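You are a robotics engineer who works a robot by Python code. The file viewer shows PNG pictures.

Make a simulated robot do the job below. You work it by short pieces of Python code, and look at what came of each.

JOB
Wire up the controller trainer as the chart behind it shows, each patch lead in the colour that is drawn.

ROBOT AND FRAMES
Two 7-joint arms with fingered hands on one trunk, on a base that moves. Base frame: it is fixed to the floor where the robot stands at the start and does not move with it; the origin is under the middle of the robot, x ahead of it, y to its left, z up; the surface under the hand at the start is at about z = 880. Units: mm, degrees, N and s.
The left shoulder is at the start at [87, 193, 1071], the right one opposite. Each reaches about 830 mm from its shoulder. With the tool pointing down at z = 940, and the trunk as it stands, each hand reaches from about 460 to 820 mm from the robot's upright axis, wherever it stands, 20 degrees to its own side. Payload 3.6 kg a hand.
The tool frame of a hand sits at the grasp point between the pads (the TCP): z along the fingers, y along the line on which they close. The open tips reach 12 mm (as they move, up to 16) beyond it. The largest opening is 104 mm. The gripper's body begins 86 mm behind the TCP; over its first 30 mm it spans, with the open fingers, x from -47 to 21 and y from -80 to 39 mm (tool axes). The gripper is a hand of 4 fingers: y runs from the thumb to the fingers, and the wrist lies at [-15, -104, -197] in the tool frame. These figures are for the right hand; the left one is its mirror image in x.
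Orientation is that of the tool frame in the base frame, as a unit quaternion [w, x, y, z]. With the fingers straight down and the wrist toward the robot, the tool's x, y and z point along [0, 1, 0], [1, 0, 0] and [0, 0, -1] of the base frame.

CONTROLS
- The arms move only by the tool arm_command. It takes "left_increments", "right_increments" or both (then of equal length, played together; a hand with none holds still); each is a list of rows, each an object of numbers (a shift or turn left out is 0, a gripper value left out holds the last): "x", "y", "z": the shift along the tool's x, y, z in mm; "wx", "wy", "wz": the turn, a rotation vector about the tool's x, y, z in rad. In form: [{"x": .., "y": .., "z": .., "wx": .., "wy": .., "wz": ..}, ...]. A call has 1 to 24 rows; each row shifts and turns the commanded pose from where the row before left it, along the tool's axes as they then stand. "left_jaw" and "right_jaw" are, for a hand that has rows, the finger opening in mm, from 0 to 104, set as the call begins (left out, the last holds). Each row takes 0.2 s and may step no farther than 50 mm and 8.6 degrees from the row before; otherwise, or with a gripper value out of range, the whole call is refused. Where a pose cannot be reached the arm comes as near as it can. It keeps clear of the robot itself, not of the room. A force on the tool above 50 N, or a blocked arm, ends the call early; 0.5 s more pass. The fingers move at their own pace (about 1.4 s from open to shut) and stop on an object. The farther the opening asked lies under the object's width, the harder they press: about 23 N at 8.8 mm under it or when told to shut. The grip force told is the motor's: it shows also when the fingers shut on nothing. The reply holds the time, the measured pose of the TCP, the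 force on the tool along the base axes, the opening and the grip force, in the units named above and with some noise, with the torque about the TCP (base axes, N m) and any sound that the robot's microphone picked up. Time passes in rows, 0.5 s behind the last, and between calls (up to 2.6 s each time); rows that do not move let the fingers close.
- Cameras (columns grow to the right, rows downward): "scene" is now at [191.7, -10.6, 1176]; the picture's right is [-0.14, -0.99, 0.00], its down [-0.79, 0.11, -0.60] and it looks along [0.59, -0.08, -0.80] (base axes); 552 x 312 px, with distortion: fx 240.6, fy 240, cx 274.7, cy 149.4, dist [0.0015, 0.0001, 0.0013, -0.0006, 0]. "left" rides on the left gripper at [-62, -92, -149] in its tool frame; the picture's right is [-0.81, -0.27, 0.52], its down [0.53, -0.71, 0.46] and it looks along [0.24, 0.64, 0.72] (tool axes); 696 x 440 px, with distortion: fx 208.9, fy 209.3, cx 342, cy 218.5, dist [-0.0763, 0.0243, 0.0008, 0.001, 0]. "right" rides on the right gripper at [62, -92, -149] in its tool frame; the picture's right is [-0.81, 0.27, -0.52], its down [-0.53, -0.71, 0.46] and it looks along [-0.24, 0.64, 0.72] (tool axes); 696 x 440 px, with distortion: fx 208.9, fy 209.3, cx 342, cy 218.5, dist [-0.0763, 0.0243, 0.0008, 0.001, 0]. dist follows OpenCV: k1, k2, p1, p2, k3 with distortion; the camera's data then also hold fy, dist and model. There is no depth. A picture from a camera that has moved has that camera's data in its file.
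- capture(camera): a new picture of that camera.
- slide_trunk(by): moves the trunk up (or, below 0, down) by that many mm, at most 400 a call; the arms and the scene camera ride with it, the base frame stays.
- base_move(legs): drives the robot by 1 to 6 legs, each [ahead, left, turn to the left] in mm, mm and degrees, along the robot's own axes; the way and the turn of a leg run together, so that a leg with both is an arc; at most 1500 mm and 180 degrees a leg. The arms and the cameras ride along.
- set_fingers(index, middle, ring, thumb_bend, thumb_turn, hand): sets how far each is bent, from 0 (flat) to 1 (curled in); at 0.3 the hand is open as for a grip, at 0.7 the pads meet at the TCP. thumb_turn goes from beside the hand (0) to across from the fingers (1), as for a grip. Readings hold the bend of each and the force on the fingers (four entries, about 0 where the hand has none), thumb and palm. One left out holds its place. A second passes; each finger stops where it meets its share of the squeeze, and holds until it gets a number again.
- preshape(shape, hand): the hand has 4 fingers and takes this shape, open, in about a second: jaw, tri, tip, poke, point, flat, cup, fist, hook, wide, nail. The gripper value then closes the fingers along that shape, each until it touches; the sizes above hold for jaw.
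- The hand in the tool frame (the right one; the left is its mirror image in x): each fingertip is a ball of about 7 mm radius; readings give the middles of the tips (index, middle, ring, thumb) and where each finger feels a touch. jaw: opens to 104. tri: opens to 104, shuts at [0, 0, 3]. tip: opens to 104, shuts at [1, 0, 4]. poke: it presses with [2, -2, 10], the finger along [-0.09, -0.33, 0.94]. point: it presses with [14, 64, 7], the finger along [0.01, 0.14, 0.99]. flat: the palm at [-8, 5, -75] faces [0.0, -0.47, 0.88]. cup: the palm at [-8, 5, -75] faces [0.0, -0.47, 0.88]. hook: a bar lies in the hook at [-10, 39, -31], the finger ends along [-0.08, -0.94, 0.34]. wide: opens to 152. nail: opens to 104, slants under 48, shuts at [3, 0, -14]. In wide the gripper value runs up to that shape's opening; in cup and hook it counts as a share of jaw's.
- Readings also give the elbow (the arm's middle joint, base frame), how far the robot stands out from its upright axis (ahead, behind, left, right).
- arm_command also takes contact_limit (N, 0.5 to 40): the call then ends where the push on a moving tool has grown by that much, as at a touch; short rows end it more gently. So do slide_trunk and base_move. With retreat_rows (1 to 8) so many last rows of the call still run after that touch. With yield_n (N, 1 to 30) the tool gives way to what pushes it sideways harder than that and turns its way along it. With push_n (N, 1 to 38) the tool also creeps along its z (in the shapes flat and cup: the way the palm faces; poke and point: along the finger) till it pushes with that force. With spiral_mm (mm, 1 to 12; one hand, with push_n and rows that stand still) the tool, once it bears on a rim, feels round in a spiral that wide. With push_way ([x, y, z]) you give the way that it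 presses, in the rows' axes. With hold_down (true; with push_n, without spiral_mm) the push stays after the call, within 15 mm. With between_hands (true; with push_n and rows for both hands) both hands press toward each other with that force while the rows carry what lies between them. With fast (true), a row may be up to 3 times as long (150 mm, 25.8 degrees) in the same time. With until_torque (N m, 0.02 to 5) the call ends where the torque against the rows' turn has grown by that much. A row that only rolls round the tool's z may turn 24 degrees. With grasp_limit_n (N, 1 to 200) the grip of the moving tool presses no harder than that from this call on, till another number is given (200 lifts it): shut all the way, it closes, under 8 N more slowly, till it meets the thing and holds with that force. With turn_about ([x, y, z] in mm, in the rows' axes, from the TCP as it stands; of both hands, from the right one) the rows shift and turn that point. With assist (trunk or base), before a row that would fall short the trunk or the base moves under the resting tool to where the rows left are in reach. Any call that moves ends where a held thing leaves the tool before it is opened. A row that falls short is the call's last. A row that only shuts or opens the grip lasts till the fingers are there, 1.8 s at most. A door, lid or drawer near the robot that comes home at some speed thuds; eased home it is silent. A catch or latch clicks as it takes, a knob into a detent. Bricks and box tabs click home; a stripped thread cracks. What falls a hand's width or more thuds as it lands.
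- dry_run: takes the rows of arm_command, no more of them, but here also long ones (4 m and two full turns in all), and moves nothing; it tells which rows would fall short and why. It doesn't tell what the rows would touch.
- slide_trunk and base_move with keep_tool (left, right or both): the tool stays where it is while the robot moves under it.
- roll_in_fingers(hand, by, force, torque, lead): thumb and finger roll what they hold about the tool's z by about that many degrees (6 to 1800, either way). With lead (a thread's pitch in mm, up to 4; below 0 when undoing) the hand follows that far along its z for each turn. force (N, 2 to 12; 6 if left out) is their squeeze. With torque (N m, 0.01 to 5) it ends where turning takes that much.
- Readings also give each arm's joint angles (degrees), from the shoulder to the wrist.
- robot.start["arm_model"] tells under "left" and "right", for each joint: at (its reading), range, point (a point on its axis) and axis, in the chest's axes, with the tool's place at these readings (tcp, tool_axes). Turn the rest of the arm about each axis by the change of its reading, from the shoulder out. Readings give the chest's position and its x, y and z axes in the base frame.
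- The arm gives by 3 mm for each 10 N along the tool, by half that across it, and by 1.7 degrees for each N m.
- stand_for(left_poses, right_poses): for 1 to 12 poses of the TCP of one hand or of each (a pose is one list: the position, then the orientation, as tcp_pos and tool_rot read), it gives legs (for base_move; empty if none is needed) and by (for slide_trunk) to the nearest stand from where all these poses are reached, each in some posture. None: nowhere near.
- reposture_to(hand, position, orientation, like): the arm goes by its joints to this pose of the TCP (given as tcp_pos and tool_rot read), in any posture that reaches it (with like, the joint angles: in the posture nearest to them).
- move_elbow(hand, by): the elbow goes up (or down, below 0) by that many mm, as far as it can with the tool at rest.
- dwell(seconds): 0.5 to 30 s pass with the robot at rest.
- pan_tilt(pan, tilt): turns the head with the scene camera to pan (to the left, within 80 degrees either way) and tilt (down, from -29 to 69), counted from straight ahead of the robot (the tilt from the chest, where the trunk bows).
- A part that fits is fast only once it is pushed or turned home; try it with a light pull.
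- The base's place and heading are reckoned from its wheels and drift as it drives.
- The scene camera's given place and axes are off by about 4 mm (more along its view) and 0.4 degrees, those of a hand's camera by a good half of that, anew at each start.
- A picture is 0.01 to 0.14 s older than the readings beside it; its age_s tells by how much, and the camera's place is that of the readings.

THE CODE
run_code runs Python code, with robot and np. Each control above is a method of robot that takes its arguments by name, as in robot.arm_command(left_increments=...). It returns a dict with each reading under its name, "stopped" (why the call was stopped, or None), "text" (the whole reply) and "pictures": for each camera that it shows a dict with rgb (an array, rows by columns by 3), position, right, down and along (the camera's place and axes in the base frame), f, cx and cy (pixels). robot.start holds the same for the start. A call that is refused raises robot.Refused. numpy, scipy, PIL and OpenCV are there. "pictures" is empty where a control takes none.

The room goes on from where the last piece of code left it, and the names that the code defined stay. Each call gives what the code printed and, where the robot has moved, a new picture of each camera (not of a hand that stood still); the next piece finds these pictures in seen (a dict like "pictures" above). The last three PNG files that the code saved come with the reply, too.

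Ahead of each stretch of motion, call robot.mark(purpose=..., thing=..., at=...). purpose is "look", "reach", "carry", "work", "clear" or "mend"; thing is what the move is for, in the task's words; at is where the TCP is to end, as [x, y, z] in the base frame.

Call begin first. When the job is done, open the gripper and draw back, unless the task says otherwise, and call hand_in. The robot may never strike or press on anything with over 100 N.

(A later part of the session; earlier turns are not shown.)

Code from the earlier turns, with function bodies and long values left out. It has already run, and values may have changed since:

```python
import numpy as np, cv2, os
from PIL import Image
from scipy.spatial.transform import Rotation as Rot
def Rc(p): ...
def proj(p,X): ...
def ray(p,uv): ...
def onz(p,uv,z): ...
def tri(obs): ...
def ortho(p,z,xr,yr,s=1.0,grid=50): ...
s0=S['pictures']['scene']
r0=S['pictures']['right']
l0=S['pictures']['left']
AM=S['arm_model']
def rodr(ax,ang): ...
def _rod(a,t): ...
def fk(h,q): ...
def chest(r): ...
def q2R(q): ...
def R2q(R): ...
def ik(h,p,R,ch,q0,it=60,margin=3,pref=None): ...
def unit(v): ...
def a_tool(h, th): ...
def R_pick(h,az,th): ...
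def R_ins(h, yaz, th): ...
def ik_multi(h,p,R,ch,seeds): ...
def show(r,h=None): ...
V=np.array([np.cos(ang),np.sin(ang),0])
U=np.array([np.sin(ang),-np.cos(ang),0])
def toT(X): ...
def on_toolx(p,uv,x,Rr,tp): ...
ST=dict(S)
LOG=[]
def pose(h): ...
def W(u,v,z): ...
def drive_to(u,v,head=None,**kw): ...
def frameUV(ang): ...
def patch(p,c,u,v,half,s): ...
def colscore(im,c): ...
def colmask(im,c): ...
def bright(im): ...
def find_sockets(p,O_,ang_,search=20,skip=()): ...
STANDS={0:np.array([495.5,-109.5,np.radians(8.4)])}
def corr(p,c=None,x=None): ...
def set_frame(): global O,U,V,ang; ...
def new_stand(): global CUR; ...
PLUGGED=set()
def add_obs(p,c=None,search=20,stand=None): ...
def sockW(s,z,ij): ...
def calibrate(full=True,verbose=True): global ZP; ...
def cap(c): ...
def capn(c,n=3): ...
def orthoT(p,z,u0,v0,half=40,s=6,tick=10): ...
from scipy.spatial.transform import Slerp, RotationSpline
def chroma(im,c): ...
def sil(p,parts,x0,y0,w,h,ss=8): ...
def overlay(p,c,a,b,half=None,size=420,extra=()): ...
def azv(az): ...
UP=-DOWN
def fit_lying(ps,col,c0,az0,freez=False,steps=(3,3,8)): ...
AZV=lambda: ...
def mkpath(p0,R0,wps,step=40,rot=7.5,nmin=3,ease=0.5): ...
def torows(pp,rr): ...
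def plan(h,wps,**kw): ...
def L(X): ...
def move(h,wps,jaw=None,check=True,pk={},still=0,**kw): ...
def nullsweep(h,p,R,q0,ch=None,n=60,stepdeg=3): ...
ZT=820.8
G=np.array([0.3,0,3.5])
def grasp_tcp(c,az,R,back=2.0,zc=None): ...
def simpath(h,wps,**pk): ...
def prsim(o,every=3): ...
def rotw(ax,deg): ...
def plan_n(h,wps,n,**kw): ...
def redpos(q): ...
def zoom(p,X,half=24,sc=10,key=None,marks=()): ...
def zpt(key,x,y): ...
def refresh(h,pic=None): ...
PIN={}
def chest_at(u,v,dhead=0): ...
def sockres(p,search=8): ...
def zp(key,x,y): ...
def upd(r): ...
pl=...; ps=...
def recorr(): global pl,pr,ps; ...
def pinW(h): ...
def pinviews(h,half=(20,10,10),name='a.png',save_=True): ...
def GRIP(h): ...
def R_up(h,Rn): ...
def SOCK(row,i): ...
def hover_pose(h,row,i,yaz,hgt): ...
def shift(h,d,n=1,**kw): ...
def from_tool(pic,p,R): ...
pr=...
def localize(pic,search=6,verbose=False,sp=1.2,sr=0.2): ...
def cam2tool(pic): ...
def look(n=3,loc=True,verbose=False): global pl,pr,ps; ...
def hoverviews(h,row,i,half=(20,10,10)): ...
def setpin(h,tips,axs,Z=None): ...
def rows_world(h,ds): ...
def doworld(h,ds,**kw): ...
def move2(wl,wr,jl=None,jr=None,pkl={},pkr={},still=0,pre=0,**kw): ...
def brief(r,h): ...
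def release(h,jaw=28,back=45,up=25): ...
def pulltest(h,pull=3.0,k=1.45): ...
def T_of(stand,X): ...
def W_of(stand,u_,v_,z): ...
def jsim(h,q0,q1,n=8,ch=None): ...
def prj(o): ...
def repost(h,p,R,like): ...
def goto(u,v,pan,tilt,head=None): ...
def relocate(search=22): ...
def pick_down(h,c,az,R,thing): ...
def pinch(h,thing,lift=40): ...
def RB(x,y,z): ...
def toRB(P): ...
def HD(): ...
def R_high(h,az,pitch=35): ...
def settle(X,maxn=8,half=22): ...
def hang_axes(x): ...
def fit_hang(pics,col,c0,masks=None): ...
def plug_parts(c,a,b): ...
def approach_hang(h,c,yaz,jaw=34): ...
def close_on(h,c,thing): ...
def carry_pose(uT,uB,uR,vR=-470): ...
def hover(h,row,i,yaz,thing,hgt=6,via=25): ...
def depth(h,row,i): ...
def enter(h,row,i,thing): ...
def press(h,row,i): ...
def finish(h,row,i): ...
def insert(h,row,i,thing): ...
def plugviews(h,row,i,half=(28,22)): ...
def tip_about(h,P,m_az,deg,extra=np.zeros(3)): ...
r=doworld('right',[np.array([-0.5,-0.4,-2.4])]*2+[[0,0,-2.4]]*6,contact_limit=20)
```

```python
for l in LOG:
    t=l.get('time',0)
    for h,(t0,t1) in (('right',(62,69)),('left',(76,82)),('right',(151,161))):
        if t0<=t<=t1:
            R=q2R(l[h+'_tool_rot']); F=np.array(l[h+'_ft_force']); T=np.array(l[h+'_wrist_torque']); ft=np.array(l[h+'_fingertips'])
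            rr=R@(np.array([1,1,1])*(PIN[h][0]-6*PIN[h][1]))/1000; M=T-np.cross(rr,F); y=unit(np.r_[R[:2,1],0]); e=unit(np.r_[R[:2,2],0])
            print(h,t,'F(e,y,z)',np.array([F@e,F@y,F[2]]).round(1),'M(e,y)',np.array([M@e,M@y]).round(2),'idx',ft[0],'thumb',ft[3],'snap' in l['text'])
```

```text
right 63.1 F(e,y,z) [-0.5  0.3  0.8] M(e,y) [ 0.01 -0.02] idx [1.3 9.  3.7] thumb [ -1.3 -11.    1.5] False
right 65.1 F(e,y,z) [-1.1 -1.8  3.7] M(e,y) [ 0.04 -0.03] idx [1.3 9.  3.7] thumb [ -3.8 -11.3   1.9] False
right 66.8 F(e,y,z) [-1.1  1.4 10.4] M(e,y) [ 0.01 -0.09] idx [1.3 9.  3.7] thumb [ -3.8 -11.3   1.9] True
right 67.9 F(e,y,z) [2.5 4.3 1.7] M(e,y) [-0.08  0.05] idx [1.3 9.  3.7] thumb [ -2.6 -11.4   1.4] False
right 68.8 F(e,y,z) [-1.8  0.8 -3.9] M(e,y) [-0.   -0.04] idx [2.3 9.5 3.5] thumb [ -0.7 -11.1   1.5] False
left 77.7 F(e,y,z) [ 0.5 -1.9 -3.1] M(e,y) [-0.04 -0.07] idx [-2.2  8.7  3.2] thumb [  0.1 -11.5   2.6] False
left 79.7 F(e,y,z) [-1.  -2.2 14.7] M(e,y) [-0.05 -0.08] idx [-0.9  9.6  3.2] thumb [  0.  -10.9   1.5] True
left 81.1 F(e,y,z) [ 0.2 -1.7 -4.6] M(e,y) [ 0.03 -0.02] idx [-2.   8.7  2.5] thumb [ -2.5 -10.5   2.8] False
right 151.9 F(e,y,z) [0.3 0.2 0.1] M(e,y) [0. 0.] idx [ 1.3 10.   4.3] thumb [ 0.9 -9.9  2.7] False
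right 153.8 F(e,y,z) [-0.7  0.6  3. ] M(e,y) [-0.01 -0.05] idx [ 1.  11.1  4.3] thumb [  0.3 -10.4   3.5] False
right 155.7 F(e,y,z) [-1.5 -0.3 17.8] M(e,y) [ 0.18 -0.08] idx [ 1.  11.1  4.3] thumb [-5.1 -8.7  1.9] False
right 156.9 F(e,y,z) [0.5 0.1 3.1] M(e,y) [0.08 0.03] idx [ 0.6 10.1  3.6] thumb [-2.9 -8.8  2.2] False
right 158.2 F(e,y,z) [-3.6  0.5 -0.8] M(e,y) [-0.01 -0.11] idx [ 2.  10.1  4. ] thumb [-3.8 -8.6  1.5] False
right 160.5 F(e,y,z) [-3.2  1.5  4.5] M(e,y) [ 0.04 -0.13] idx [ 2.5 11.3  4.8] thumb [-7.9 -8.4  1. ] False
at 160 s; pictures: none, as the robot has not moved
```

```python
robot.mark(purpose="mend", thing="black plug in SUPPLY MINUS: grip anew", at=L(pose('right')[0]+[0,0,3]))
F=np.array(LOG[-1]['right_ft_force'])
r=doworld('right',[np.r_[F[:2]*0.3,3.0]]+[[0,0,0]]*4,right_jaw=24)
print(r['right_fingertips'])
look(); plugviews('right',1,1)
```

```text
t 161.9 stop  | moved uvz [ 1.4   2.48 -1.7 ] F uvz [-0.04  0.31 -0.4 ] Tq [0.06, -0.01, -0.01] w 23.4 ff 0.0 0.0
[[0.4, 20.1, 3.8], [-8.7, -2.9, -50.6], [-24.8, -7.5, -56.0], [-1.0, -21.0, 3.6]]
at 162 s; pictures: scene, right, a.png
```

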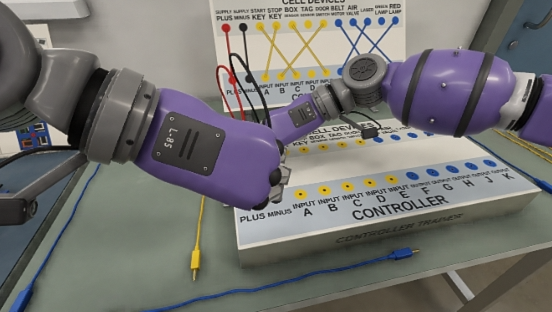

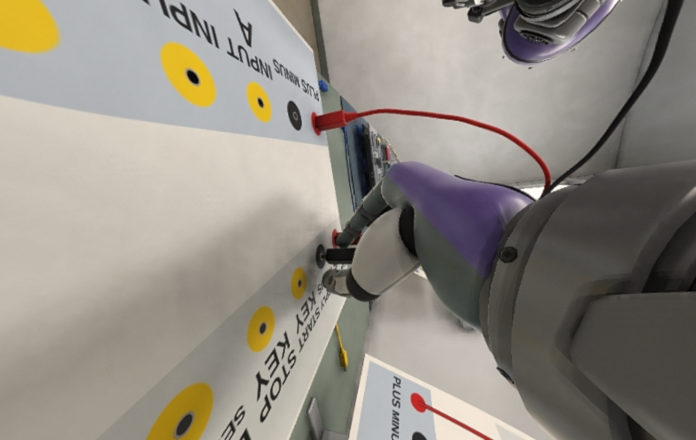

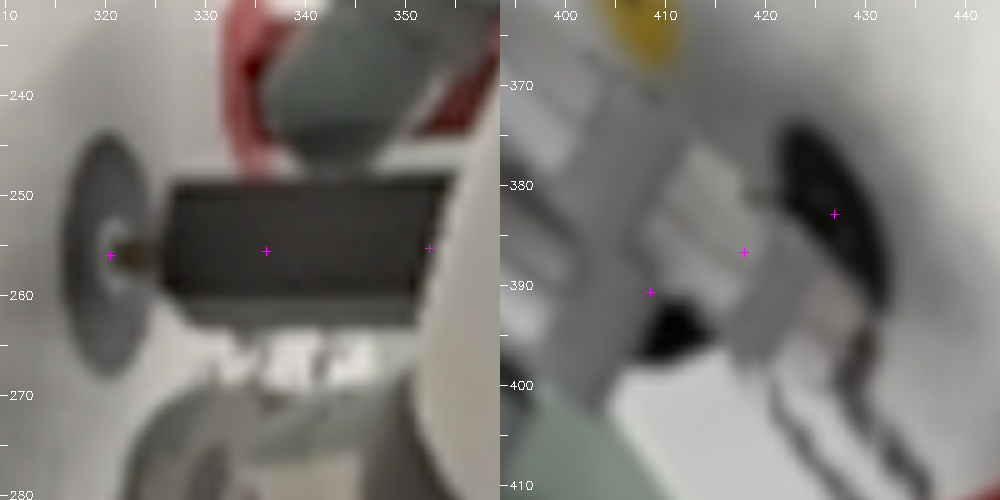

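```python
Rn=R_ins('right',AZV()+130,28); s=SOCK(1,1)
tg=s+[0,0,24.0]-Rn@np.array([0,-0.5,3.5])
r=move('right',[(tg,Rn)],pk=dict(rot=5),still=2)
look(); p,R=pose('right'); ft=np.array(ST['right_fingertips']); g=p+R@((ft[0]+ft[3])/2); print('grip centre - socket',toT(g)-toT(s),ST['right_finger forces'])
plugviews('right',1,1)
```

```text
right t 163.4 stop: None | T [ 44.7 119.6 908.5] F [0.4, -1.0, 0.1] w 24.1 ff 0.0 q [ -49  142   80   76  139  -67 -112] elbowT [ 328. -124. 1104.]
   err [1.16 0.25 0.53] deg 0.41
grip centre - socket [-0.03 -1.19 23.96] [0.0, 0.0, 0.0, 0.0, 0.0, 0.0]
at 164 s; pictures: scene, right, a.png
```

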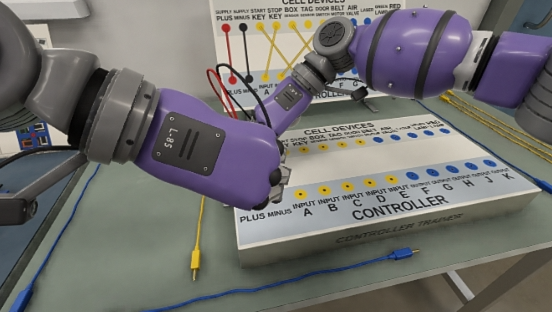

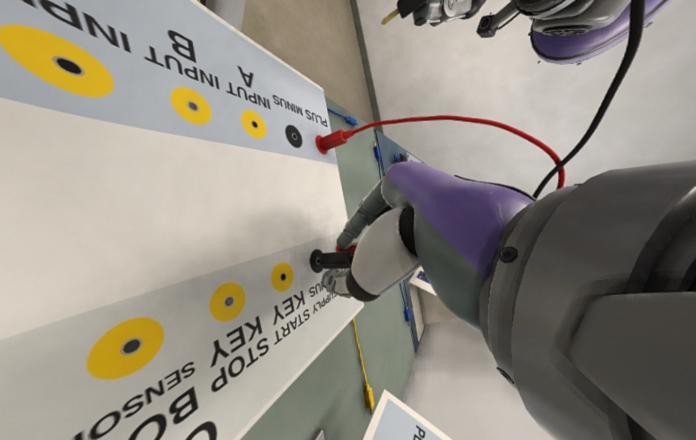

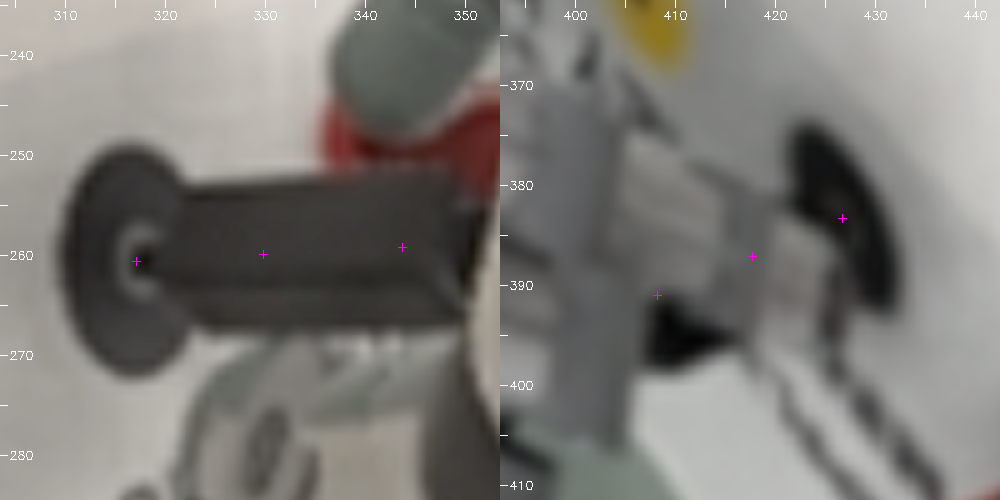

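```python
def mon(h,row,i):
    l=LOG[-1]; R=q2R(l[h+'_tool_rot']); F=np.array(l[h+'_ft_force']); T=np.array(l[h+'_wrist_torque']); ft=np.array(l[h+'_fingertips'])
    p,_=refresh(h,localize(cap(h))); rr=(SOCK(row,i)-[0,0,5]-p)/1000; M=T-np.cross(rr,F); y=unit(np.r_[R[:2,1],0]); e=unit(np.r_[R[:2,2],0])
    print('   F(e,y,z)',np.array([F@e,F@y,F[2]]).round(1),'M(e,y)',np.array([M@e,M@y]).round(2),'idx',ft[0],'thumb',ft[3],'grip',(toT(p+R@(ft[0]+ft[3])/2)-toT(SOCK(row,i))).round(1))
    return F,M
robot.mark(purpose="work", thing="black plug into SUPPLY MINUS", at=L(pose('right')[0]-[0,0,8]))
r=doworld('right',[1.0*V]+[[0,0,0]]*5,right_jaw=0); mon('right',1,1)
r=doworld('right',[[0,0,-2.4]]*5+[[0,0,0]]*2,contact_limit=20); mon('right',1,1)
look(); plugviews('right',1,1)
```

```text
t 165.2 stop  | moved uvz [-1.07 -0.81 -2.2 ] F uvz [-1.55 -0.11 -0.9 ] Tq [0.04, 0.02, 0.02] w 7.3 ff 21.0 20.3
   F(e,y,z) [ 0.9  1.3 -0.9] M(e,y) [0.   0.01] idx [1.5 8.4 3.8] thumb [  0.  -10.9   1.7] grip [ 0.9 -0.6 23.9]
t 167.4 stop  | moved uvz [ 1.2  -0.13 -5.2 ] F uvz [ 2.25 -2.06  9.6 ] Tq [0.0, 0.05, -0.03] w 7.3 ff 22.0 22.9
EXTRA ['heard: snap']
   F(e,y,z) [-3.  -0.4  9.6] M(e,y) [ 0.06 -0.03] idx [1.  9.7 3.5] thumb [  0.  -10.9   1.7] grip [ 0.2 -1.1 17.5]
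at 167 s; pictures: scene, right, a.png
```

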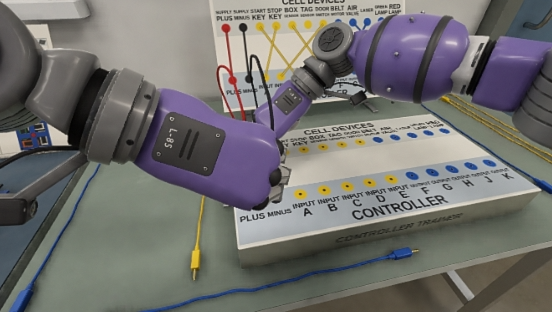

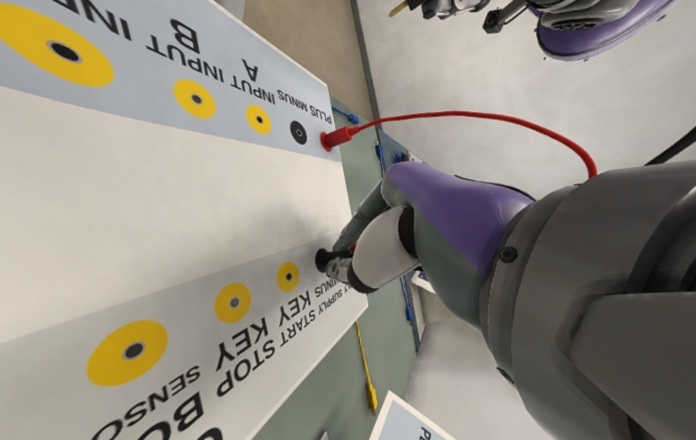

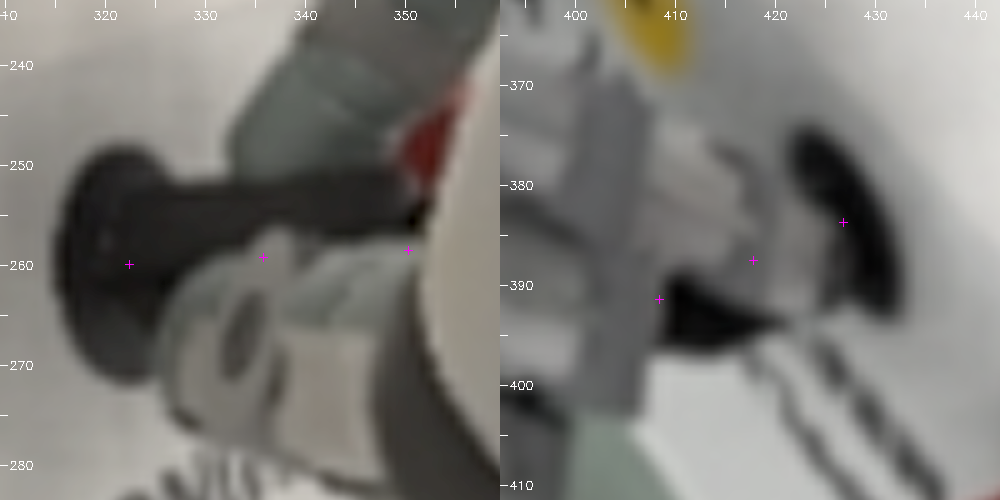

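```python
r=pulltest('right',pull=2.5); mon('right',1,1)
if r['right_ft_force'][2]<-1:
    PLUGGED.add((1,1))
    robot.mark(purpose="clear", thing="black plug in SUPPLY MINUS", at=L(W(90,90,930)))
    r=release('right',jaw=26,back=40,up=15)
    look()
    PIN['left']=(GRIP('left')+34*a_tool('left',45),a_tool('left',45))
    im=pinviews('left',half=(20,10,20))
```

```text
t 168.6 stop  | moved uvz [-0.48  0.7   0.5 ] F uvz [ 0.31 -2.1   0.2 ] Tq [0.04, 0.03, 0.03] w 7.1 ff 20.7 20.2
   F(e,y,z) [-1.8  1.1  0.2] M(e,y) [ 0.02 -0.06] idx [1.8 9.3 3.7] thumb [  1.  -11.    2.3] grip [ 0.5 -0.7 18.3]
at 169 s; pictures: scene
```

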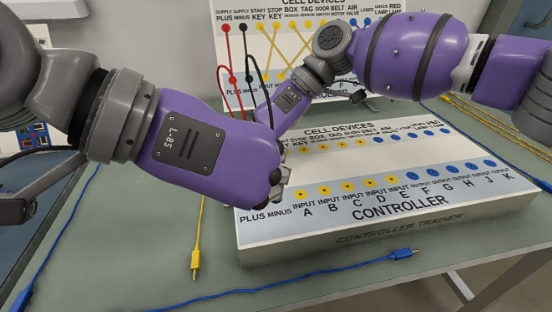

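```python
def pulltest(h,pull=3.0,k=1.3):
    robot.mark(purpose="work", thing="plug: light pull", at=L(pose(h)[0]+[0,0,2]))
    for it in range(2):
        F=np.array(LOG[-1][h+'_ft_force']); dz=(F[2]+pull)/k; lat=np.array([F[0],F[1],0])*0.2
        n=max(1,int(np.ceil(dz/3)))
        r=doworld(h,[(lat+[0,0,dz])/n]*n+[[0,0,0]]*2)
        if r[h+'_ft_force'][2]<-1.3: break
    return r
r=pulltest('right'); mon('right',1,1)
if r['right_ft_force'][2]<-1.3:
    PLUGGED.add((1,1))
    robot.mark(purpose="clear", thing="black plug in SUPPLY MINUS", at=L(W(90,90,930)))
    r=release('right',jaw=26,back=40,up=15)
    look()
    PIN['left']=(GRIP('left')+34*a_tool('left',45),a_tool('left',45))
    im=pinviews('left',half=(20,10,20))
```

```text
t 169.3 stop  | moved uvz [-0.07  1.24  1.6 ] F uvz [-0.25 -0.77 -3.  ] Tq [0.04, 0.0, 0.0] w 7.0 ff 20.0 19.5
   F(e,y,z) [-0.4  0.7 -3. ] M(e,y) [ 0.   -0.05] idx [1.8 9.3 3.7] thumb [  1.9 -10.9   1.7] grip [ 0.9 -0.8 19.7]
right t 171.6 stop: None | T [ 69.1  87.8 922.3] F [0.3, 0.0, 0.1] w 27.6 ff 0.1 q [ -46  135   80   85  138  -67 -110] elbowT [ 361. -151. 1110.]
at 172 s; pictures: scene, right, a.png
```

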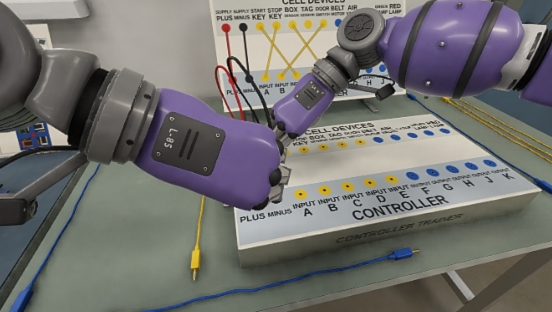

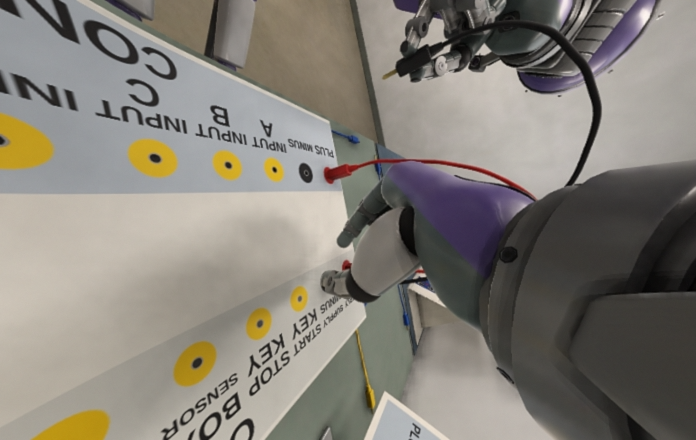

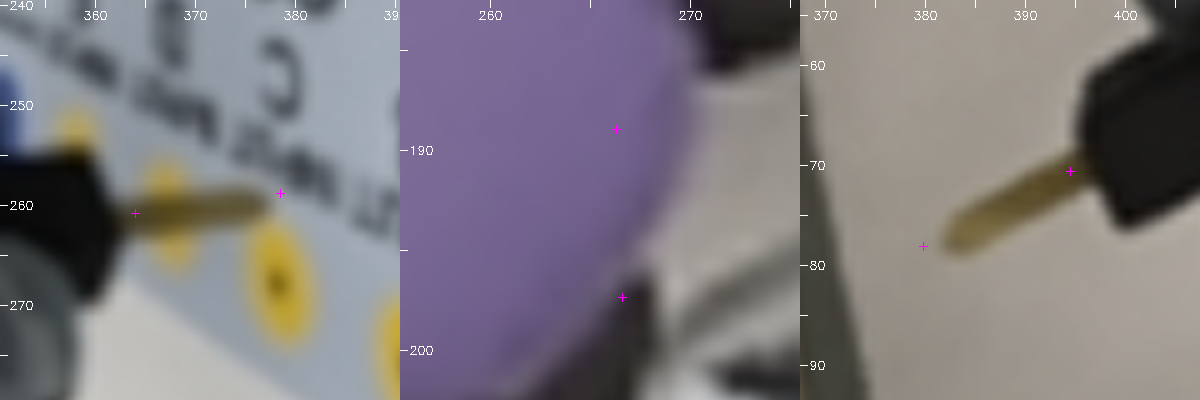

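```python
setpin('left',[(268,202),None,(943,245)],[(120,220),None,(1085,168)])
def hover2(row,i,yaz,wr,thing,hgt=7):
    hp,hR=hover_pose('left',row,i,yaz,hgt)
    robot.mark(purpose="carry", thing=thing, at=L(hp))
    wl=[(hp+[0,0,35]-12*V,hR),(hp,hR)]
    o=simpath('left',wl); prsim(o,4)
    r=move2(wl,wr,pkl=dict(step=25),still=2)
    look(); hoverviews('left',row,i,half=(20,10,20)); return r
r=hover2(0,1,-97,[(W(170,100,950),R_ins('right',AZV()+120,30))],'black plug to controller MINUS')
```

```text
left tip T [ 16.33 -72.55 973.64] [array([-0., -0.]), array([0., 0.])] axis uv [-1.7  0.5] plane res [-0.2, -0.2] tool (array([-23.51,  -3.  ,  25.45]), array([-0.72, -0.03,  0.69])) dir from grip [-0.71 -0.03  0.7 ]
[ 167.   36. -119.  132.  -94.   13.  154.] e 0.2 0.0 elbow [-388. -178. 1247.] wrist [-123. -117. 1148.]
[ 104.   29.  -72.  131. -138.   65.  168.] e 0.0 0.0 elbow [-356. -113.  985.] wrist [ -78. -119. 1067.]
left t 174.2 stop: None | T [ 45.2  -2.2 921.6] F [-0.4, 0.4, -0.3] w 6.7 ff 9.2 q [ 100   28  -68  131 -138   67  165] elbowT [-352. -117.  972.]
   err [-0.11  0.53 -0.95]
right t 174.2 stop: None | T [168.6 100.2 949.5] F [-0.2, 0.7, 0.1] w 27.6 ff 0.0 q [ -43  124   80   83  139  -71 -111] elbowT [ 403. -191. 1116.]
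   err [-0.02  1.39 -0.5 ]
pin tip - socket (u,v,z) [-0.23 -0.24  7.49] axis [-0.1  0.1]
at 175 s; pictures: scene, right, left, a.png
```

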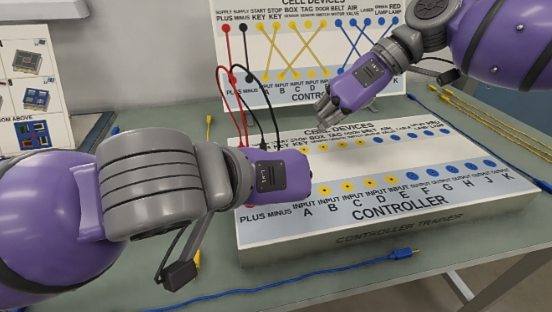

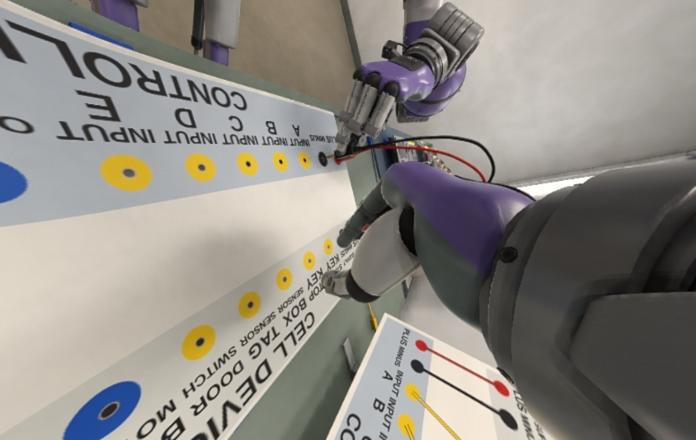

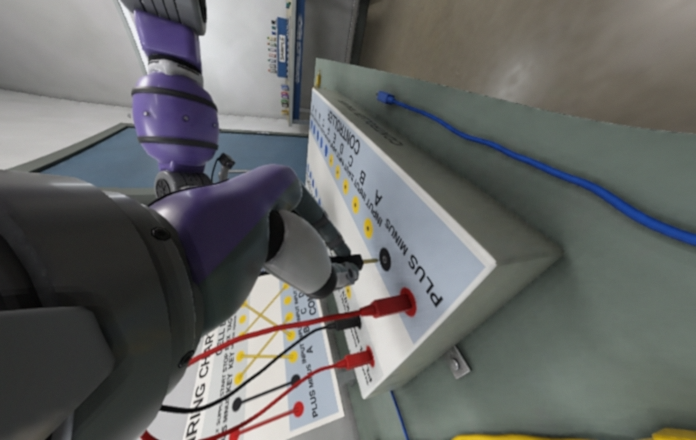

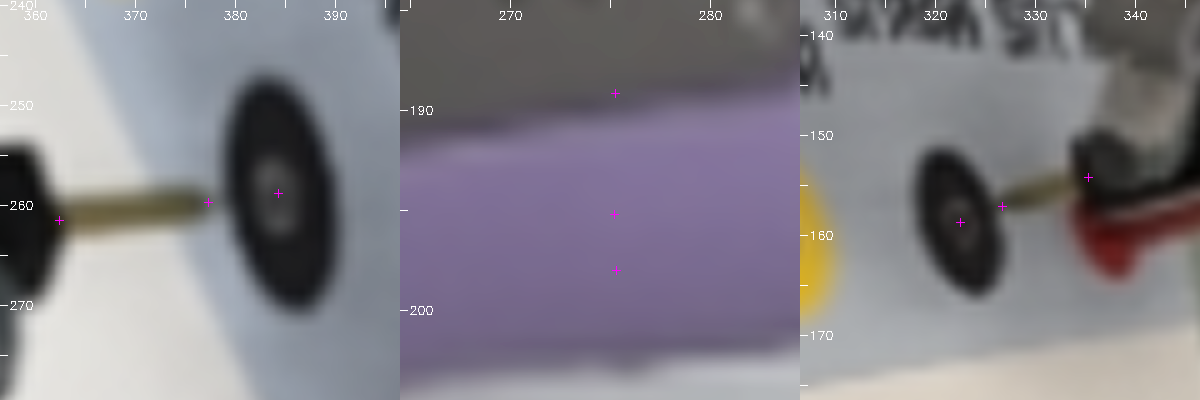

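```python
def press(h,row,i):
    dz=16.3-depth(h,row,i)+7; n=int(np.ceil(dz/2.6))
    r=doworld(h,[[0,0,-dz/n]]*n,contact_limit=14); mon(h,row,i)
    return 'snap' in r['text']
def finish(h,row,i):
    if not press(h,row,i):
        look(); plugviews(h,row,i); print('NO SNAP'); return False
    r=pulltest(h); look(); plugviews(h,row,i); print('depth',depth(h,row,i))
    ok=r[h+'_ft_force'][2]<-1.3 and depth(h,row,i)>11.5
    print('HOLDS' if ok else 'CHECK')
    if ok: PLUGGED.add((row,i))
    return ok
def insert(h,row,i,thing):
    r=enter(h,row,i,thing); mon(h,row,i)
    if depth(h,row,i)<4.5: print('NOT IN'); return False
    return finish(h,row,i)
ok=insert('left',0,1,'black plug into controller MINUS')
```

```text
correct 0.22764589176653233 0.24336505348076673 -7.4879131422422915
t 176.5 stop  | moved uvz [ -1.64  -0.6  -14.6 ] F uvz [ 1.26 -0.85  3.5 ] Tq [-0.04, -0.04, 0.01] w 8.0 ff 13.8 12.8
pin tip - socket (u,v,z) [-1.37 -0.5  -5.95] axis [0.1 0.2]
   F(e,y,z) [-0.6  1.4  3.5] M(e,y) [0.   0.05] idx [-1.5  7.6  4. ] thumb [ -0.7 -11.8   2.7] grip [-1.5 -0.9 25.5]
t 178.5 stop stopped in row 7 (left hand): the force on the tool changed by as much | moved uvz [-0.07 -0.9  -7.  ] F uvz [-3.08 -2.26  4.1 ] Tq [0.02, -0.01, 0.0] w 6.2 ff 20.3 23.1
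   F(e,y,z) [-2.7 -2.8  4.1] M(e,y) [-0.06  0.07] idx [-2.5  7.7  3.8] thumb [  0.4 -11.9   1.9] grip [-1.1 -1.9 18.6]
NO SNAP
at 178 s; pictures: scene, left, a.png
```

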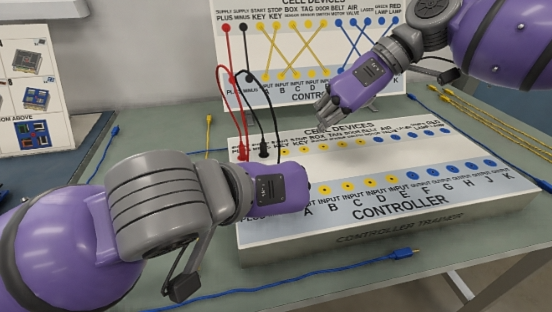

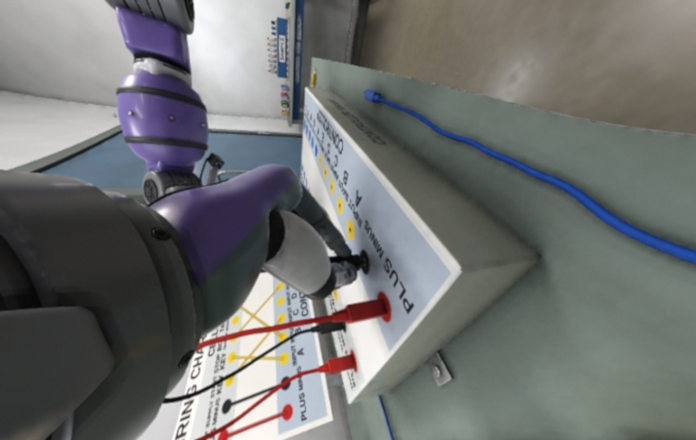

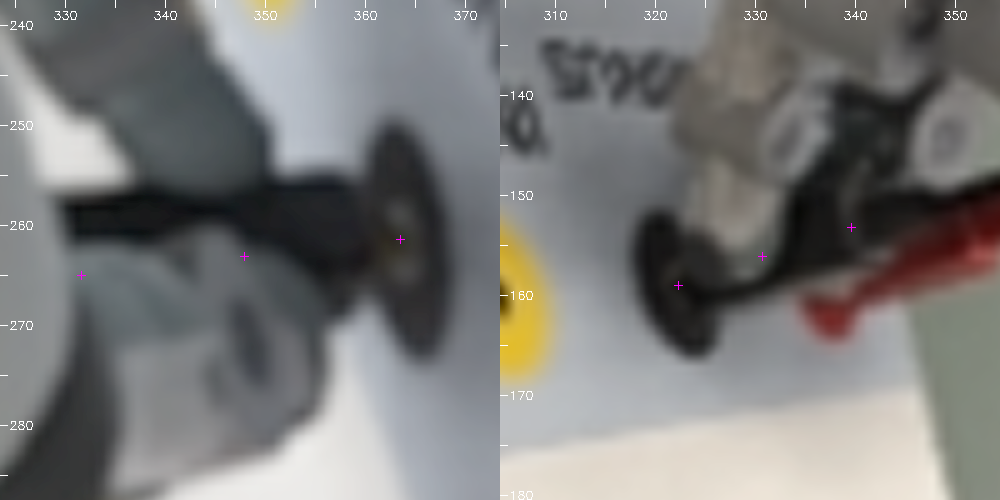

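```python
def repress(h,row,i,dz=11,lim=16,k=0.5):
    F=np.array(LOG[-1][h+'_ft_force']); lat=np.r_[F[:2]*k,0]; n=int(np.ceil(dz/2.4))
    r=doworld(h,[lat]+[[0,0,-dz/n]]*n+[[0,0,0]],contact_limit=lim); mon(h,row,i)
    return 'snap' in r['text']
def check(h,row,i):
    r=pulltest(h); look(); plugviews(h,row,i); print('depth',depth(h,row,i))
    ok=r[h+'_ft_force'][2]<-1.3 and depth(h,row,i)>11.5
    print('HOLDS' if ok else 'CHECK')
    if ok: PLUGGED.add((row,i))
    return ok
if repress('left',0,1): ok=check('left',0,1)
else: look(); plugviews('left',0,1)
```

```text
t 180.0 stop  | moved uvz [ 0.99 -1.21 -5.  ] F uvz [ 1.46 -1.4  11.6 ] Tq [-0.07, -0.04, -0.01] w 6.1 ff 22.9 21.0
EXTRA ['heard: snap']
   F(e,y,z) [-1.1  1.6 11.6] M(e,y) [-0.05  0.01] idx [-0.4  8.5  3.5] thumb [  1.6 -12.7   0.6] grip [-1.6 -2.  14.7]
t 181.4 stop  | moved uvz [-0.09  1.14  2.7 ] F uvz [ 0.34 -0.88 -8.3 ] Tq [-0.05, 0.02, -0.02] w 6.1 ff 21.6 20.9
depth 15.766136103994882
HOLDS
at 181 s; pictures: scene, a.png
```

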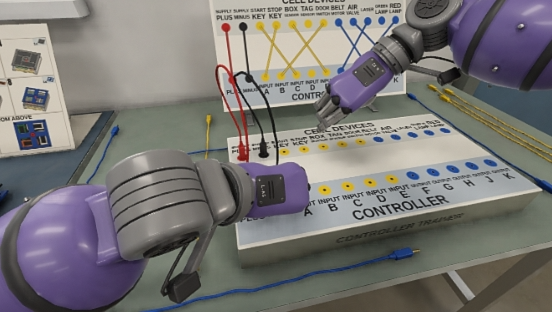

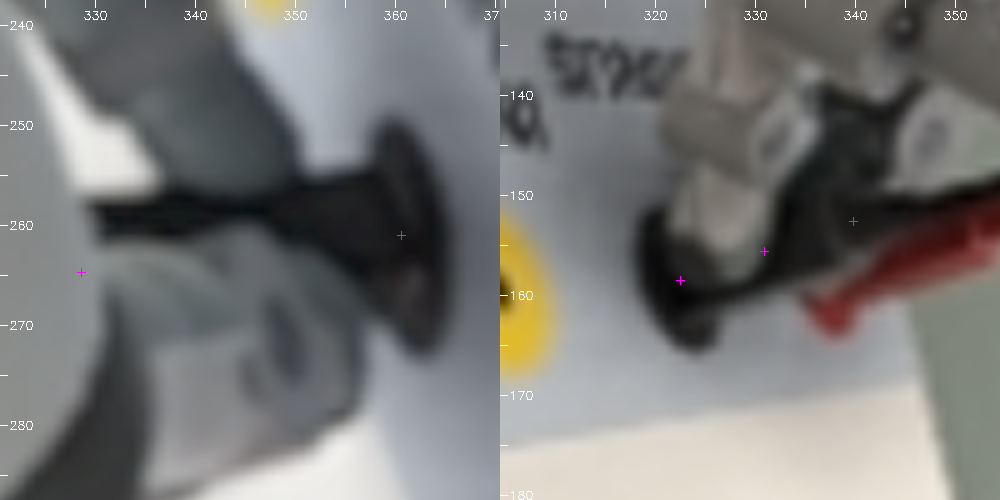

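```python
def release(h,jaw=26,back=45,up=25,side=None):
    p,R=pose(h); e=unit(np.r_[R[:2,2],0]); Fz=LOG[-1][h+'_ft_force'][2]
    dd=R.T@np.array([0,0,min(0,Fz)*0.4])
    rows=[dict(zip('xyz',map(float,dd)))]+[{'x':0.}]*2+plan(h,[(p-back*e+[0,0,up]+(0 if side is None else side),R)],step=25)
    r=upd(robot.arm_command(**{h+'_increments':rows,h+'_jaw':float(jaw)})); brief(r,h); return r
robot.mark(purpose="clear", thing="black plug in controller MINUS", at=L(W(40,-50,930)))
r=release('left',jaw=28,back=50,up=35)
look()
c,az=fit_lying([corr(s0),corr(l0),corr(r0)],'y',W_of(0,-96,-51,825.8),np.degrees(STANDS[0][2])+180); Y1N=T_of(0,c); Y1az=az-np.degrees(STANDS[0][2]); print(Y1N,Y1az)
cY=W(*Y1N); azY=AZV()+Y1az; RpY=R_pick('left',azY,45)
for seed in ([120,40,-80,100,120,-80,-100],[120,40,-80,100,-60,80,80]):
  for q,pts in nullsweep('left',cY+[0,0,4],RpY,seed)[::5]:
    print('  ',np.round(q),'elbow',toT(pts[3]).round(),'wrist',toT(pts[5]).round())
  print()
Image.fromarray(np.hstack([overlay(p,cY,azv(azY),UP,size=400) for p in (ps,pl)])).save('a.png')
```

```text
left t 183.3 stop: None | T [ 36.1 -54.8 932.7] F [0.5, 0.1, -0.3] w 30.4 ff 0.0 q [  86   21  -55  141 -142   85  160] elbowT [-317. -136.  902.]
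Traceback (most recent call last):
  File "code89", line 10, in <module>
    c,az=fit_lying([corr(s0),corr(l0),corr(r0)],'y',W_of(0,-96,-51,825.8),np.degrees(STANDS[0][2])+180); Y1N=T_of(0,c); Y1az=az-np.degrees(STANDS[0][2]); print(Y1N,Y1az)
                    ~~~~^^^^
  File "code11", line 5, in corr
    c=c or p['cam']; x=CAL[c] if x is None else x
           ~^^^^^^^
KeyError: 'cam'
at 183 s; pictures: scene, left
```

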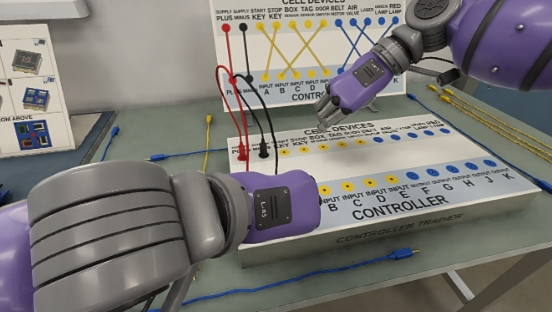

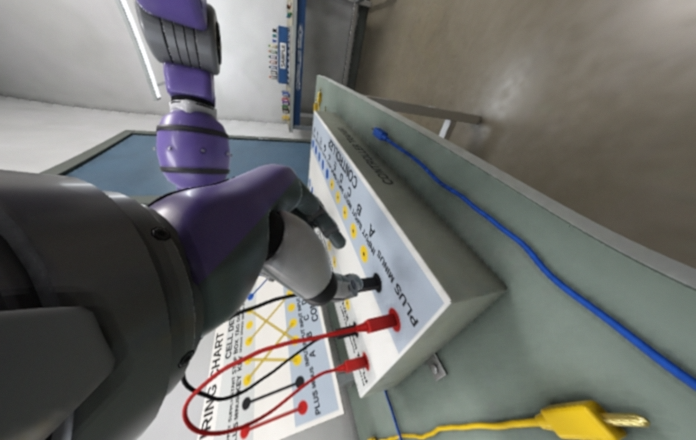

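```python
s0c,l0c,r0c=corr(s0,'scene'),corr(l0,'left'),corr(r0,'right')
c,az=fit_lying([s0c,l0c,r0c],'y',W_of(0,-96,-51,825.8),np.degrees(STANDS[0][2])+180); Y1N=T_of(0,c); Y1az=az-np.degrees(STANDS[0][2]); print(Y1N,Y1az)
cY=W(*Y1N); azY=AZV()+Y1az; RpY=R_pick('left',azY,45)
for seed in ([120,40,-80,100,120,-80,-100],[120,40,-80,100,-60,80,80]):
  for q,pts in nullsweep('left',cY+[0,0,4],RpY,seed)[::5]:
    print('  ',np.round(q),'elbow',toT(pts[3]).round(),'wrist',toT(pts[5]).round())
  print()
Image.fromarray(np.hstack([overlay(p,cY,azv(azY),UP,size=400) for p in (s0c,pl)])).save('a.png')
```

```text
[-96.66 -51.05 825.8 ] 177.4971822057651
   [ 130.   29. -123.   78.  161.  -75.  -55.] elbow [-356.  -99. 1088.] wrist [-195.  104.  959.]
   [ 119.   33. -103.   78.  146.  -80.  -45.] elbow [-373. -109. 1042.] wrist [-195.  104.  959.]
   [106.  33. -83.  78. 132. -88. -36.] elbow [-375. -120.  994.] wrist [-195.  104.  959.]
   [ 94.  30. -62.  78. 119. -97. -30.] elbow [-362. -132.  946.] wrist [-195.  104.  959.]
   [  84.   23.  -42.   78.  105. -109.  -25.] elbow [-331. -145.  901.] wrist [-195.  104.  959.]

   [ 140.   20. -145.   78.    2.   73.  110.] elbow [-316.  -91. 1136.] wrist [-195.  104.  959.]
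   [ 132.   27. -127.   78.  -15.   75.  123.] elbow [-350.  -97. 1097.] wrist [-195.  104.  959.]
   [ 121.   32. -107.   78.  -31.   79.  133.] elbow [-370. -107. 1052.] wrist [-195.  104.  959.]
   [109.  34. -87.  78. -45.  86. 142.] elbow [-376. -118. 1004.] wrist [-195.  104.  959.]
   [ 97.  31. -66.  78. -59.  95. 149.] elbow [-366. -130.  955.] wrist [-195.  104.  959.]
   [ 86.  25. -46.  78. -72. 106. 154.] elbow [-339. -142.  909.] wrist [-195.  104.  959.]
at 183 s; pictures: a.png
```

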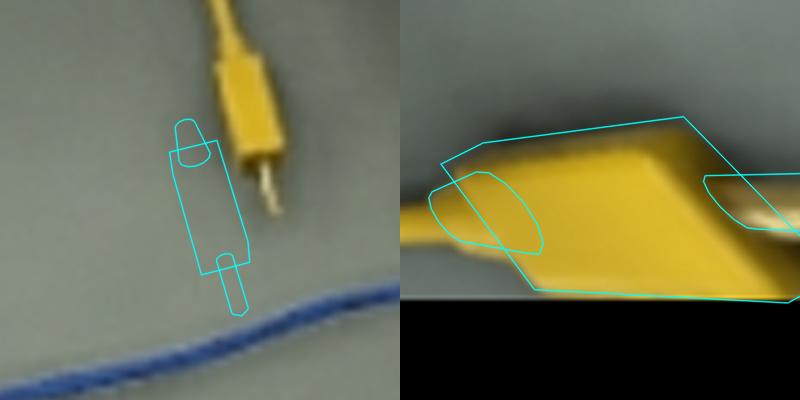

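```python
def goalq(h,p,R,seed,zmin=1040,ch=None):
    ns=nullsweep(h,p,R,seed,ch); rg=np.array(AM[h]['range'])
    def sc(t):
        q,pts=t; mg=np.minimum(q-rg[:,0],rg[:,1]-q).min()
        return abs(pts[3][2]-zmin)/50+max(0,15-mg)/3
    return min(ns,key=sc)[0] if ns else None
def handpts(p,R,h):
    s=1 if h=='right' else -1
    return dict(cam=p+R@np.array([62*s,-92,-149.]),knuck=p+R@np.array([-15*s,50,-45.]))
def prj(o,h):
    for q,p,R,pts in o:
        hp_=handpts(p,R,h); print(np.round(q),'tcp',toT(p).round(),'kn',toT(hp_['knuck']).round(),'cam',toT(hp_['cam']).round(),'elb',toT(pts[3]).round(),'wr',toT(pts[5]).round())
tg=grasp_tcp(cY,azY,RpY,back=1.0); pre=tg+[0,0,60]-15*U
qg=goalq('left',pre,RpY,[125,32,-107,80,-31,79,133],zmin=1090)
prj(jsim('left',ST['left_joint angles'],qg),'left')
```

```text
[  86.   21.  -55.  141. -142.   85.  160.] tcp [ 37. -56. 931.] kn [ 82. -84. 975.] cam [ -75. -193.  988.] elb [-317. -138.  903.] wr [ -88. -172. 1076.]
[  92.   23.  -62.  134. -127.   85.  156.] tcp [ 30. -69. 876.] kn [ 81. -95. 914.] cam [ -79. -179.  979.] elb [-324. -126.  926.] wr [ -70. -142. 1063.]
[  97.   24.  -69.  126. -113.   84.  153.] tcp [  7. -83. 834.] kn [  64. -106.  867.] cam [ -86. -161.  975.] elb [-332. -116.  950.] wr [ -59. -110. 1046.]
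[103.  26. -76. 119. -98.  84. 150.] tcp [-23. -95. 809.] kn [  37. -112.  838.] cam [ -95. -138.  975.] elb [-339. -109.  974.] wr [ -57.  -74. 1030.]
[108.  28. -83. 111. -84.  84. 147.] tcp [ -54. -104.  802.] kn [  10. -113.  827.] cam [-106. -112.  980.] elb [-347. -105.  999.] wr [ -67.  -37. 1015.]
[114.  29. -90. 103. -69.  83. 144.] tcp [ -78. -106.  809.] kn [ -13. -105.  831.] cam [-121.  -81.  988.] elb [-356. -103. 1023.] wr [ -87.    2. 1004.]
[119.  31. -97.  96. -55.  83. 141.] tcp [-94. -99. 827.] kn [-30. -86. 848.] cam [-141.  -48. 1000.] elb [-364. -104. 1047.] wr [-118.   41. 1001.]
[ 125.   33. -104.   88.  -40.   83.  138.] tcp [-104.  -80.  855.] kn [-44. -53. 875.] cam [-167.  -14. 1017.] elb [-373. -107. 1071.] wr [-159.   76. 1005.]
[ 130.   35. -111.   81.  -25.   82.  135.] tcp [-112.  -48.  890.] kn [-60.  -8. 911.] cam [-201.   18. 1039.] elb [-382. -113. 1094.] wr [-209.  107. 1019.]
at 183 s; pictures: none, as the robot has not moved
```

```python
refresh('left'); p,R=pose('left')
Rm=Rot.from_matrix([R,RpY]); Rmid=Slerp([0,1],Rm)([0.6]).as_matrix()[0]
wl=[(W(-45,-60,960),Rmid),(pre+[0,0,40],RpY)]
prsim(simpath('left',wl),2)
print(robot.dry_run(left_increments=plan('left',wl))['text'])
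```

```text
[  88.   21.  -52.  140. -136.   87.  161.] e 0.0 0.0 elbow [-318. -133.  910.] wrist [ -93. -163. 1090.]
[  92.   21.  -44.  133. -116.   92.  164.] e 0.0 0.0 elbow [-320. -122.  931.] wrist [-109. -124. 1129.]
[  93.   21.  -38.  124. -101.   97.  166.] e 0.0 0.0 elbow [-323. -117.  941.] wrist [-126.  -78. 1150.]
[ 94.  22. -35. 114. -89. 101. 167.] e 0.0 0.0 elbow [-327. -116.  946.] wrist [-145.  -26. 1153.]
[ 94.  22. -34. 103. -79. 106. 168.] e 0.0 0.0 elbow [-329. -117.  947.] wrist [-165.   26. 1137.]
[ 93.  23. -35.  91. -72. 111. 168.] e 0.0 0.0 elbow [-332. -121.  941.] wrist [-189.   75. 1099.]
[ 94.  26. -41.  82. -64. 112. 166.] e 0.0 0.0 elbow [-346. -123.  948.] wrist [-209.  107. 1059.]
every row is in reach
left fingertips at the last pose, as now bent (base frame): [[408.0, -17.0, 927.0], [447.0, 15.0, 957.0], [464.0, 20.0, 951.0], [403.0, 26.0, 927.0]]
at 183 s; pictures: scene
```

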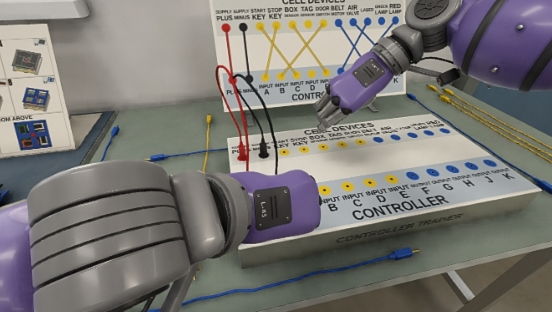

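```python
robot.mark(purpose="reach", thing="yellow patch lead", at=L(tg))
r=move('left',[(W(-55,-55,965),Slerp([0,1],Rm)([0.7]).as_matrix()[0])],jaw=30)
o=jsim('left',ST['left_joint angles'],qg); prj(o,'left')
if min(t[1][2] for t in o)>870:
    r=repost('left',pre,RpY,qg)
look()
Image.fromarray(np.hstack([overlay(p,cY,azv(azY),UP,size=400) for p in (ps,pl)])).save('a.png')
```

```text
left t 185.5 stop: None | T [-54.  -53.9 964.1] F [-0.3, 0.1, -0.3] w 31.5 ff 0.0 q [100  27 -43 102 -75  98 166] elbowT [-349. -111.  977.]
   err [ 1.23 -0.74 -0.9 ] deg 0.28
[100.  27. -43. 102. -75.  98. 166.] tcp [-55. -54. 963.] kn [  -4.  -29. 1003.] cam [-151.  -62. 1121.] elb [-349. -113.  976.] wr [-159.   26. 1144.]
[104.  28. -52.  99. -68.  96. 162.] tcp [-52. -65. 951.] kn [  2. -43. 988.] cam [-143.  -55. 1113.] elb [-352. -109.  991.] wr [-142.   35. 1130.]
[108.  29. -60.  97. -62.  94. 158.] tcp [-53. -73. 940.] kn [  3. -52. 974.] cam [-139.  -46. 1102.] elb [-355. -106. 1007.] wr [-132.   45. 1113.]
[112.  30. -69.  94. -56.  92. 154.] tcp [-57. -78. 929.] kn [  1. -56. 960.] cam [-138.  -36. 1091.] elb [-358. -104. 1022.] wr [-128.   55. 1095.]
[115.  31. -77.  91. -50.  90. 151.] tcp [-63. -80. 920.] kn [ -5. -56. 948.] cam [-142.  -25. 1079.] elb [-362. -104. 1037.] wr [-131.   66. 1076.]
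[119.  32. -85.  89. -44.  88. 147.] tcp [-72. -77. 911.] kn [-14. -51. 937.] cam [-150.  -14. 1067.] elb [-366. -104. 1051.] wr [-140.   77. 1058.]
[123.  33. -94.  86. -38.  86. 143.] tcp [-83. -71. 903.] kn [-26. -41. 927.] cam [-162.   -3. 1056.] elb [-371. -106. 1065.] wr [-157.   87. 1042.]
[ 127.   34. -102.   83.  -32.   84.  139.] tcp [-96. -61. 895.] kn [-41. -26. 918.] cam [-179.    8. 1046.] elb [-376. -109. 1079.] wr [-180.   98. 1028.]
[ 130.   35. -111.   81.  -25.   82.  135.] tcp [-112.  -48.  889.] kn [-60.  -8. 910.] cam [-201.   18. 1038.] elb [-382. -113. 1093.] wr [-209.  107. 1018.]
left t 187.8 stop: None | T [-110.2  -47.4  890.1] F [-0.6, -1.2, -0.7] w 31.5 ff 0.0 q [ 129   35 -108   81  -28   83  136] elbowT [-382. -114. 1087.]
at 188 s; pictures: scene, left, a.png
```

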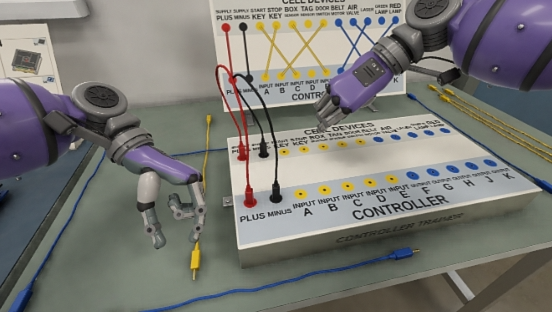

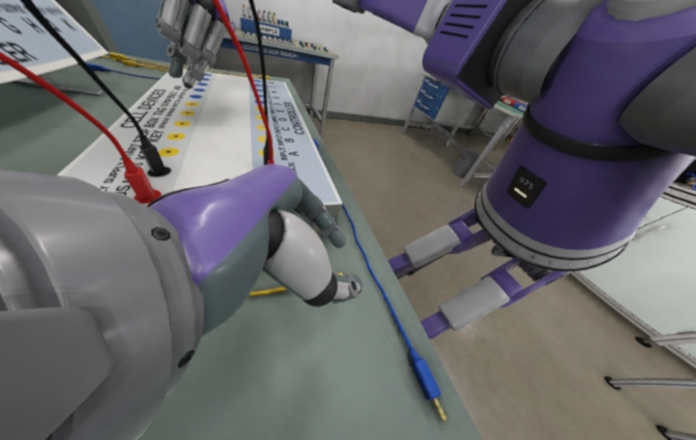

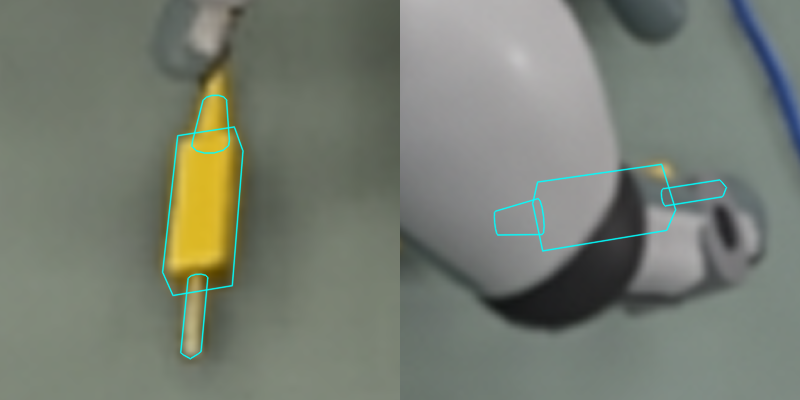

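```python
def pick_down(h,c,az,R):
    tg=grasp_tcp(c,az,R,back=1.0); tg[2]=ZT+8.3-(R@G)[2]
    r=move(h,[(tg+[0,0,10],R)],pk=dict(step=20,nmin=2))
    if r is None or r['stopped']: return r
    p,_=refresh(h,localize(cap(h)))
    r=move(h,[(tg+[0,0,-3.5],R)],pk=dict(step=5),contact_limit=2.0,check=False)
    print('finger forces',r[h+'_finger forces'])
    look(); p,R=pose(h); tips=[p+R@np.array(t) for t in ST[h+'_fingertips']]; g=(tips[0]+tips[3])/2; a=azv(az); d=g-c
    print('grip - plug (along, across, z)',np.array([d@a,d@np.cross(UP,a),d[2]]))
    Image.fromarray(np.hstack([overlay(q,c,a,UP,size=400,extra=tips[::3]) for q in ((pl if h=='left' else pr),ps)])).save('a.png')
    return d@a,d@np.cross(UP,a),d[2]
d=pick_down('left',cY,azY,RpY)
if abs(d[0])<4 and abs(d[1])<4 and d[2]<5: r=pinch('left','yellow plug')
```

```text
left t 189.1 stop: None | T [-96.3 -47.8 839.9] F [0.7, 1.1, -0.8] w 31.5 ff 0.0 q [ 124   32 -110   78  -28   79  132] elbowT [-370. -106. 1065.]
   err [ 0.03 -0.17 -1.89] deg 0.32
left t 190.6 stop: stopped in row 4 (left hand): the force on the tool changed by as much as was asked; the commanded pose now lies on the row's line, as far along as the tool got | T [-98.1 -45.8 831.2] F [0.5, 0.9, 0.4] w 26.0 ff 0.0 q [ 123   31 -110   76  -29   80  132] elbowT [-363. -101. 1061.]
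   err [1.63 1.93 2.91] deg 0.64
finger forces [0.0, 0.0, 0.0, 0.0, 0.0, 0.1]
grip - plug (along, across, z) [-1.8  -1.8   5.15]
at 191 s; pictures: scene, left, a.png
```

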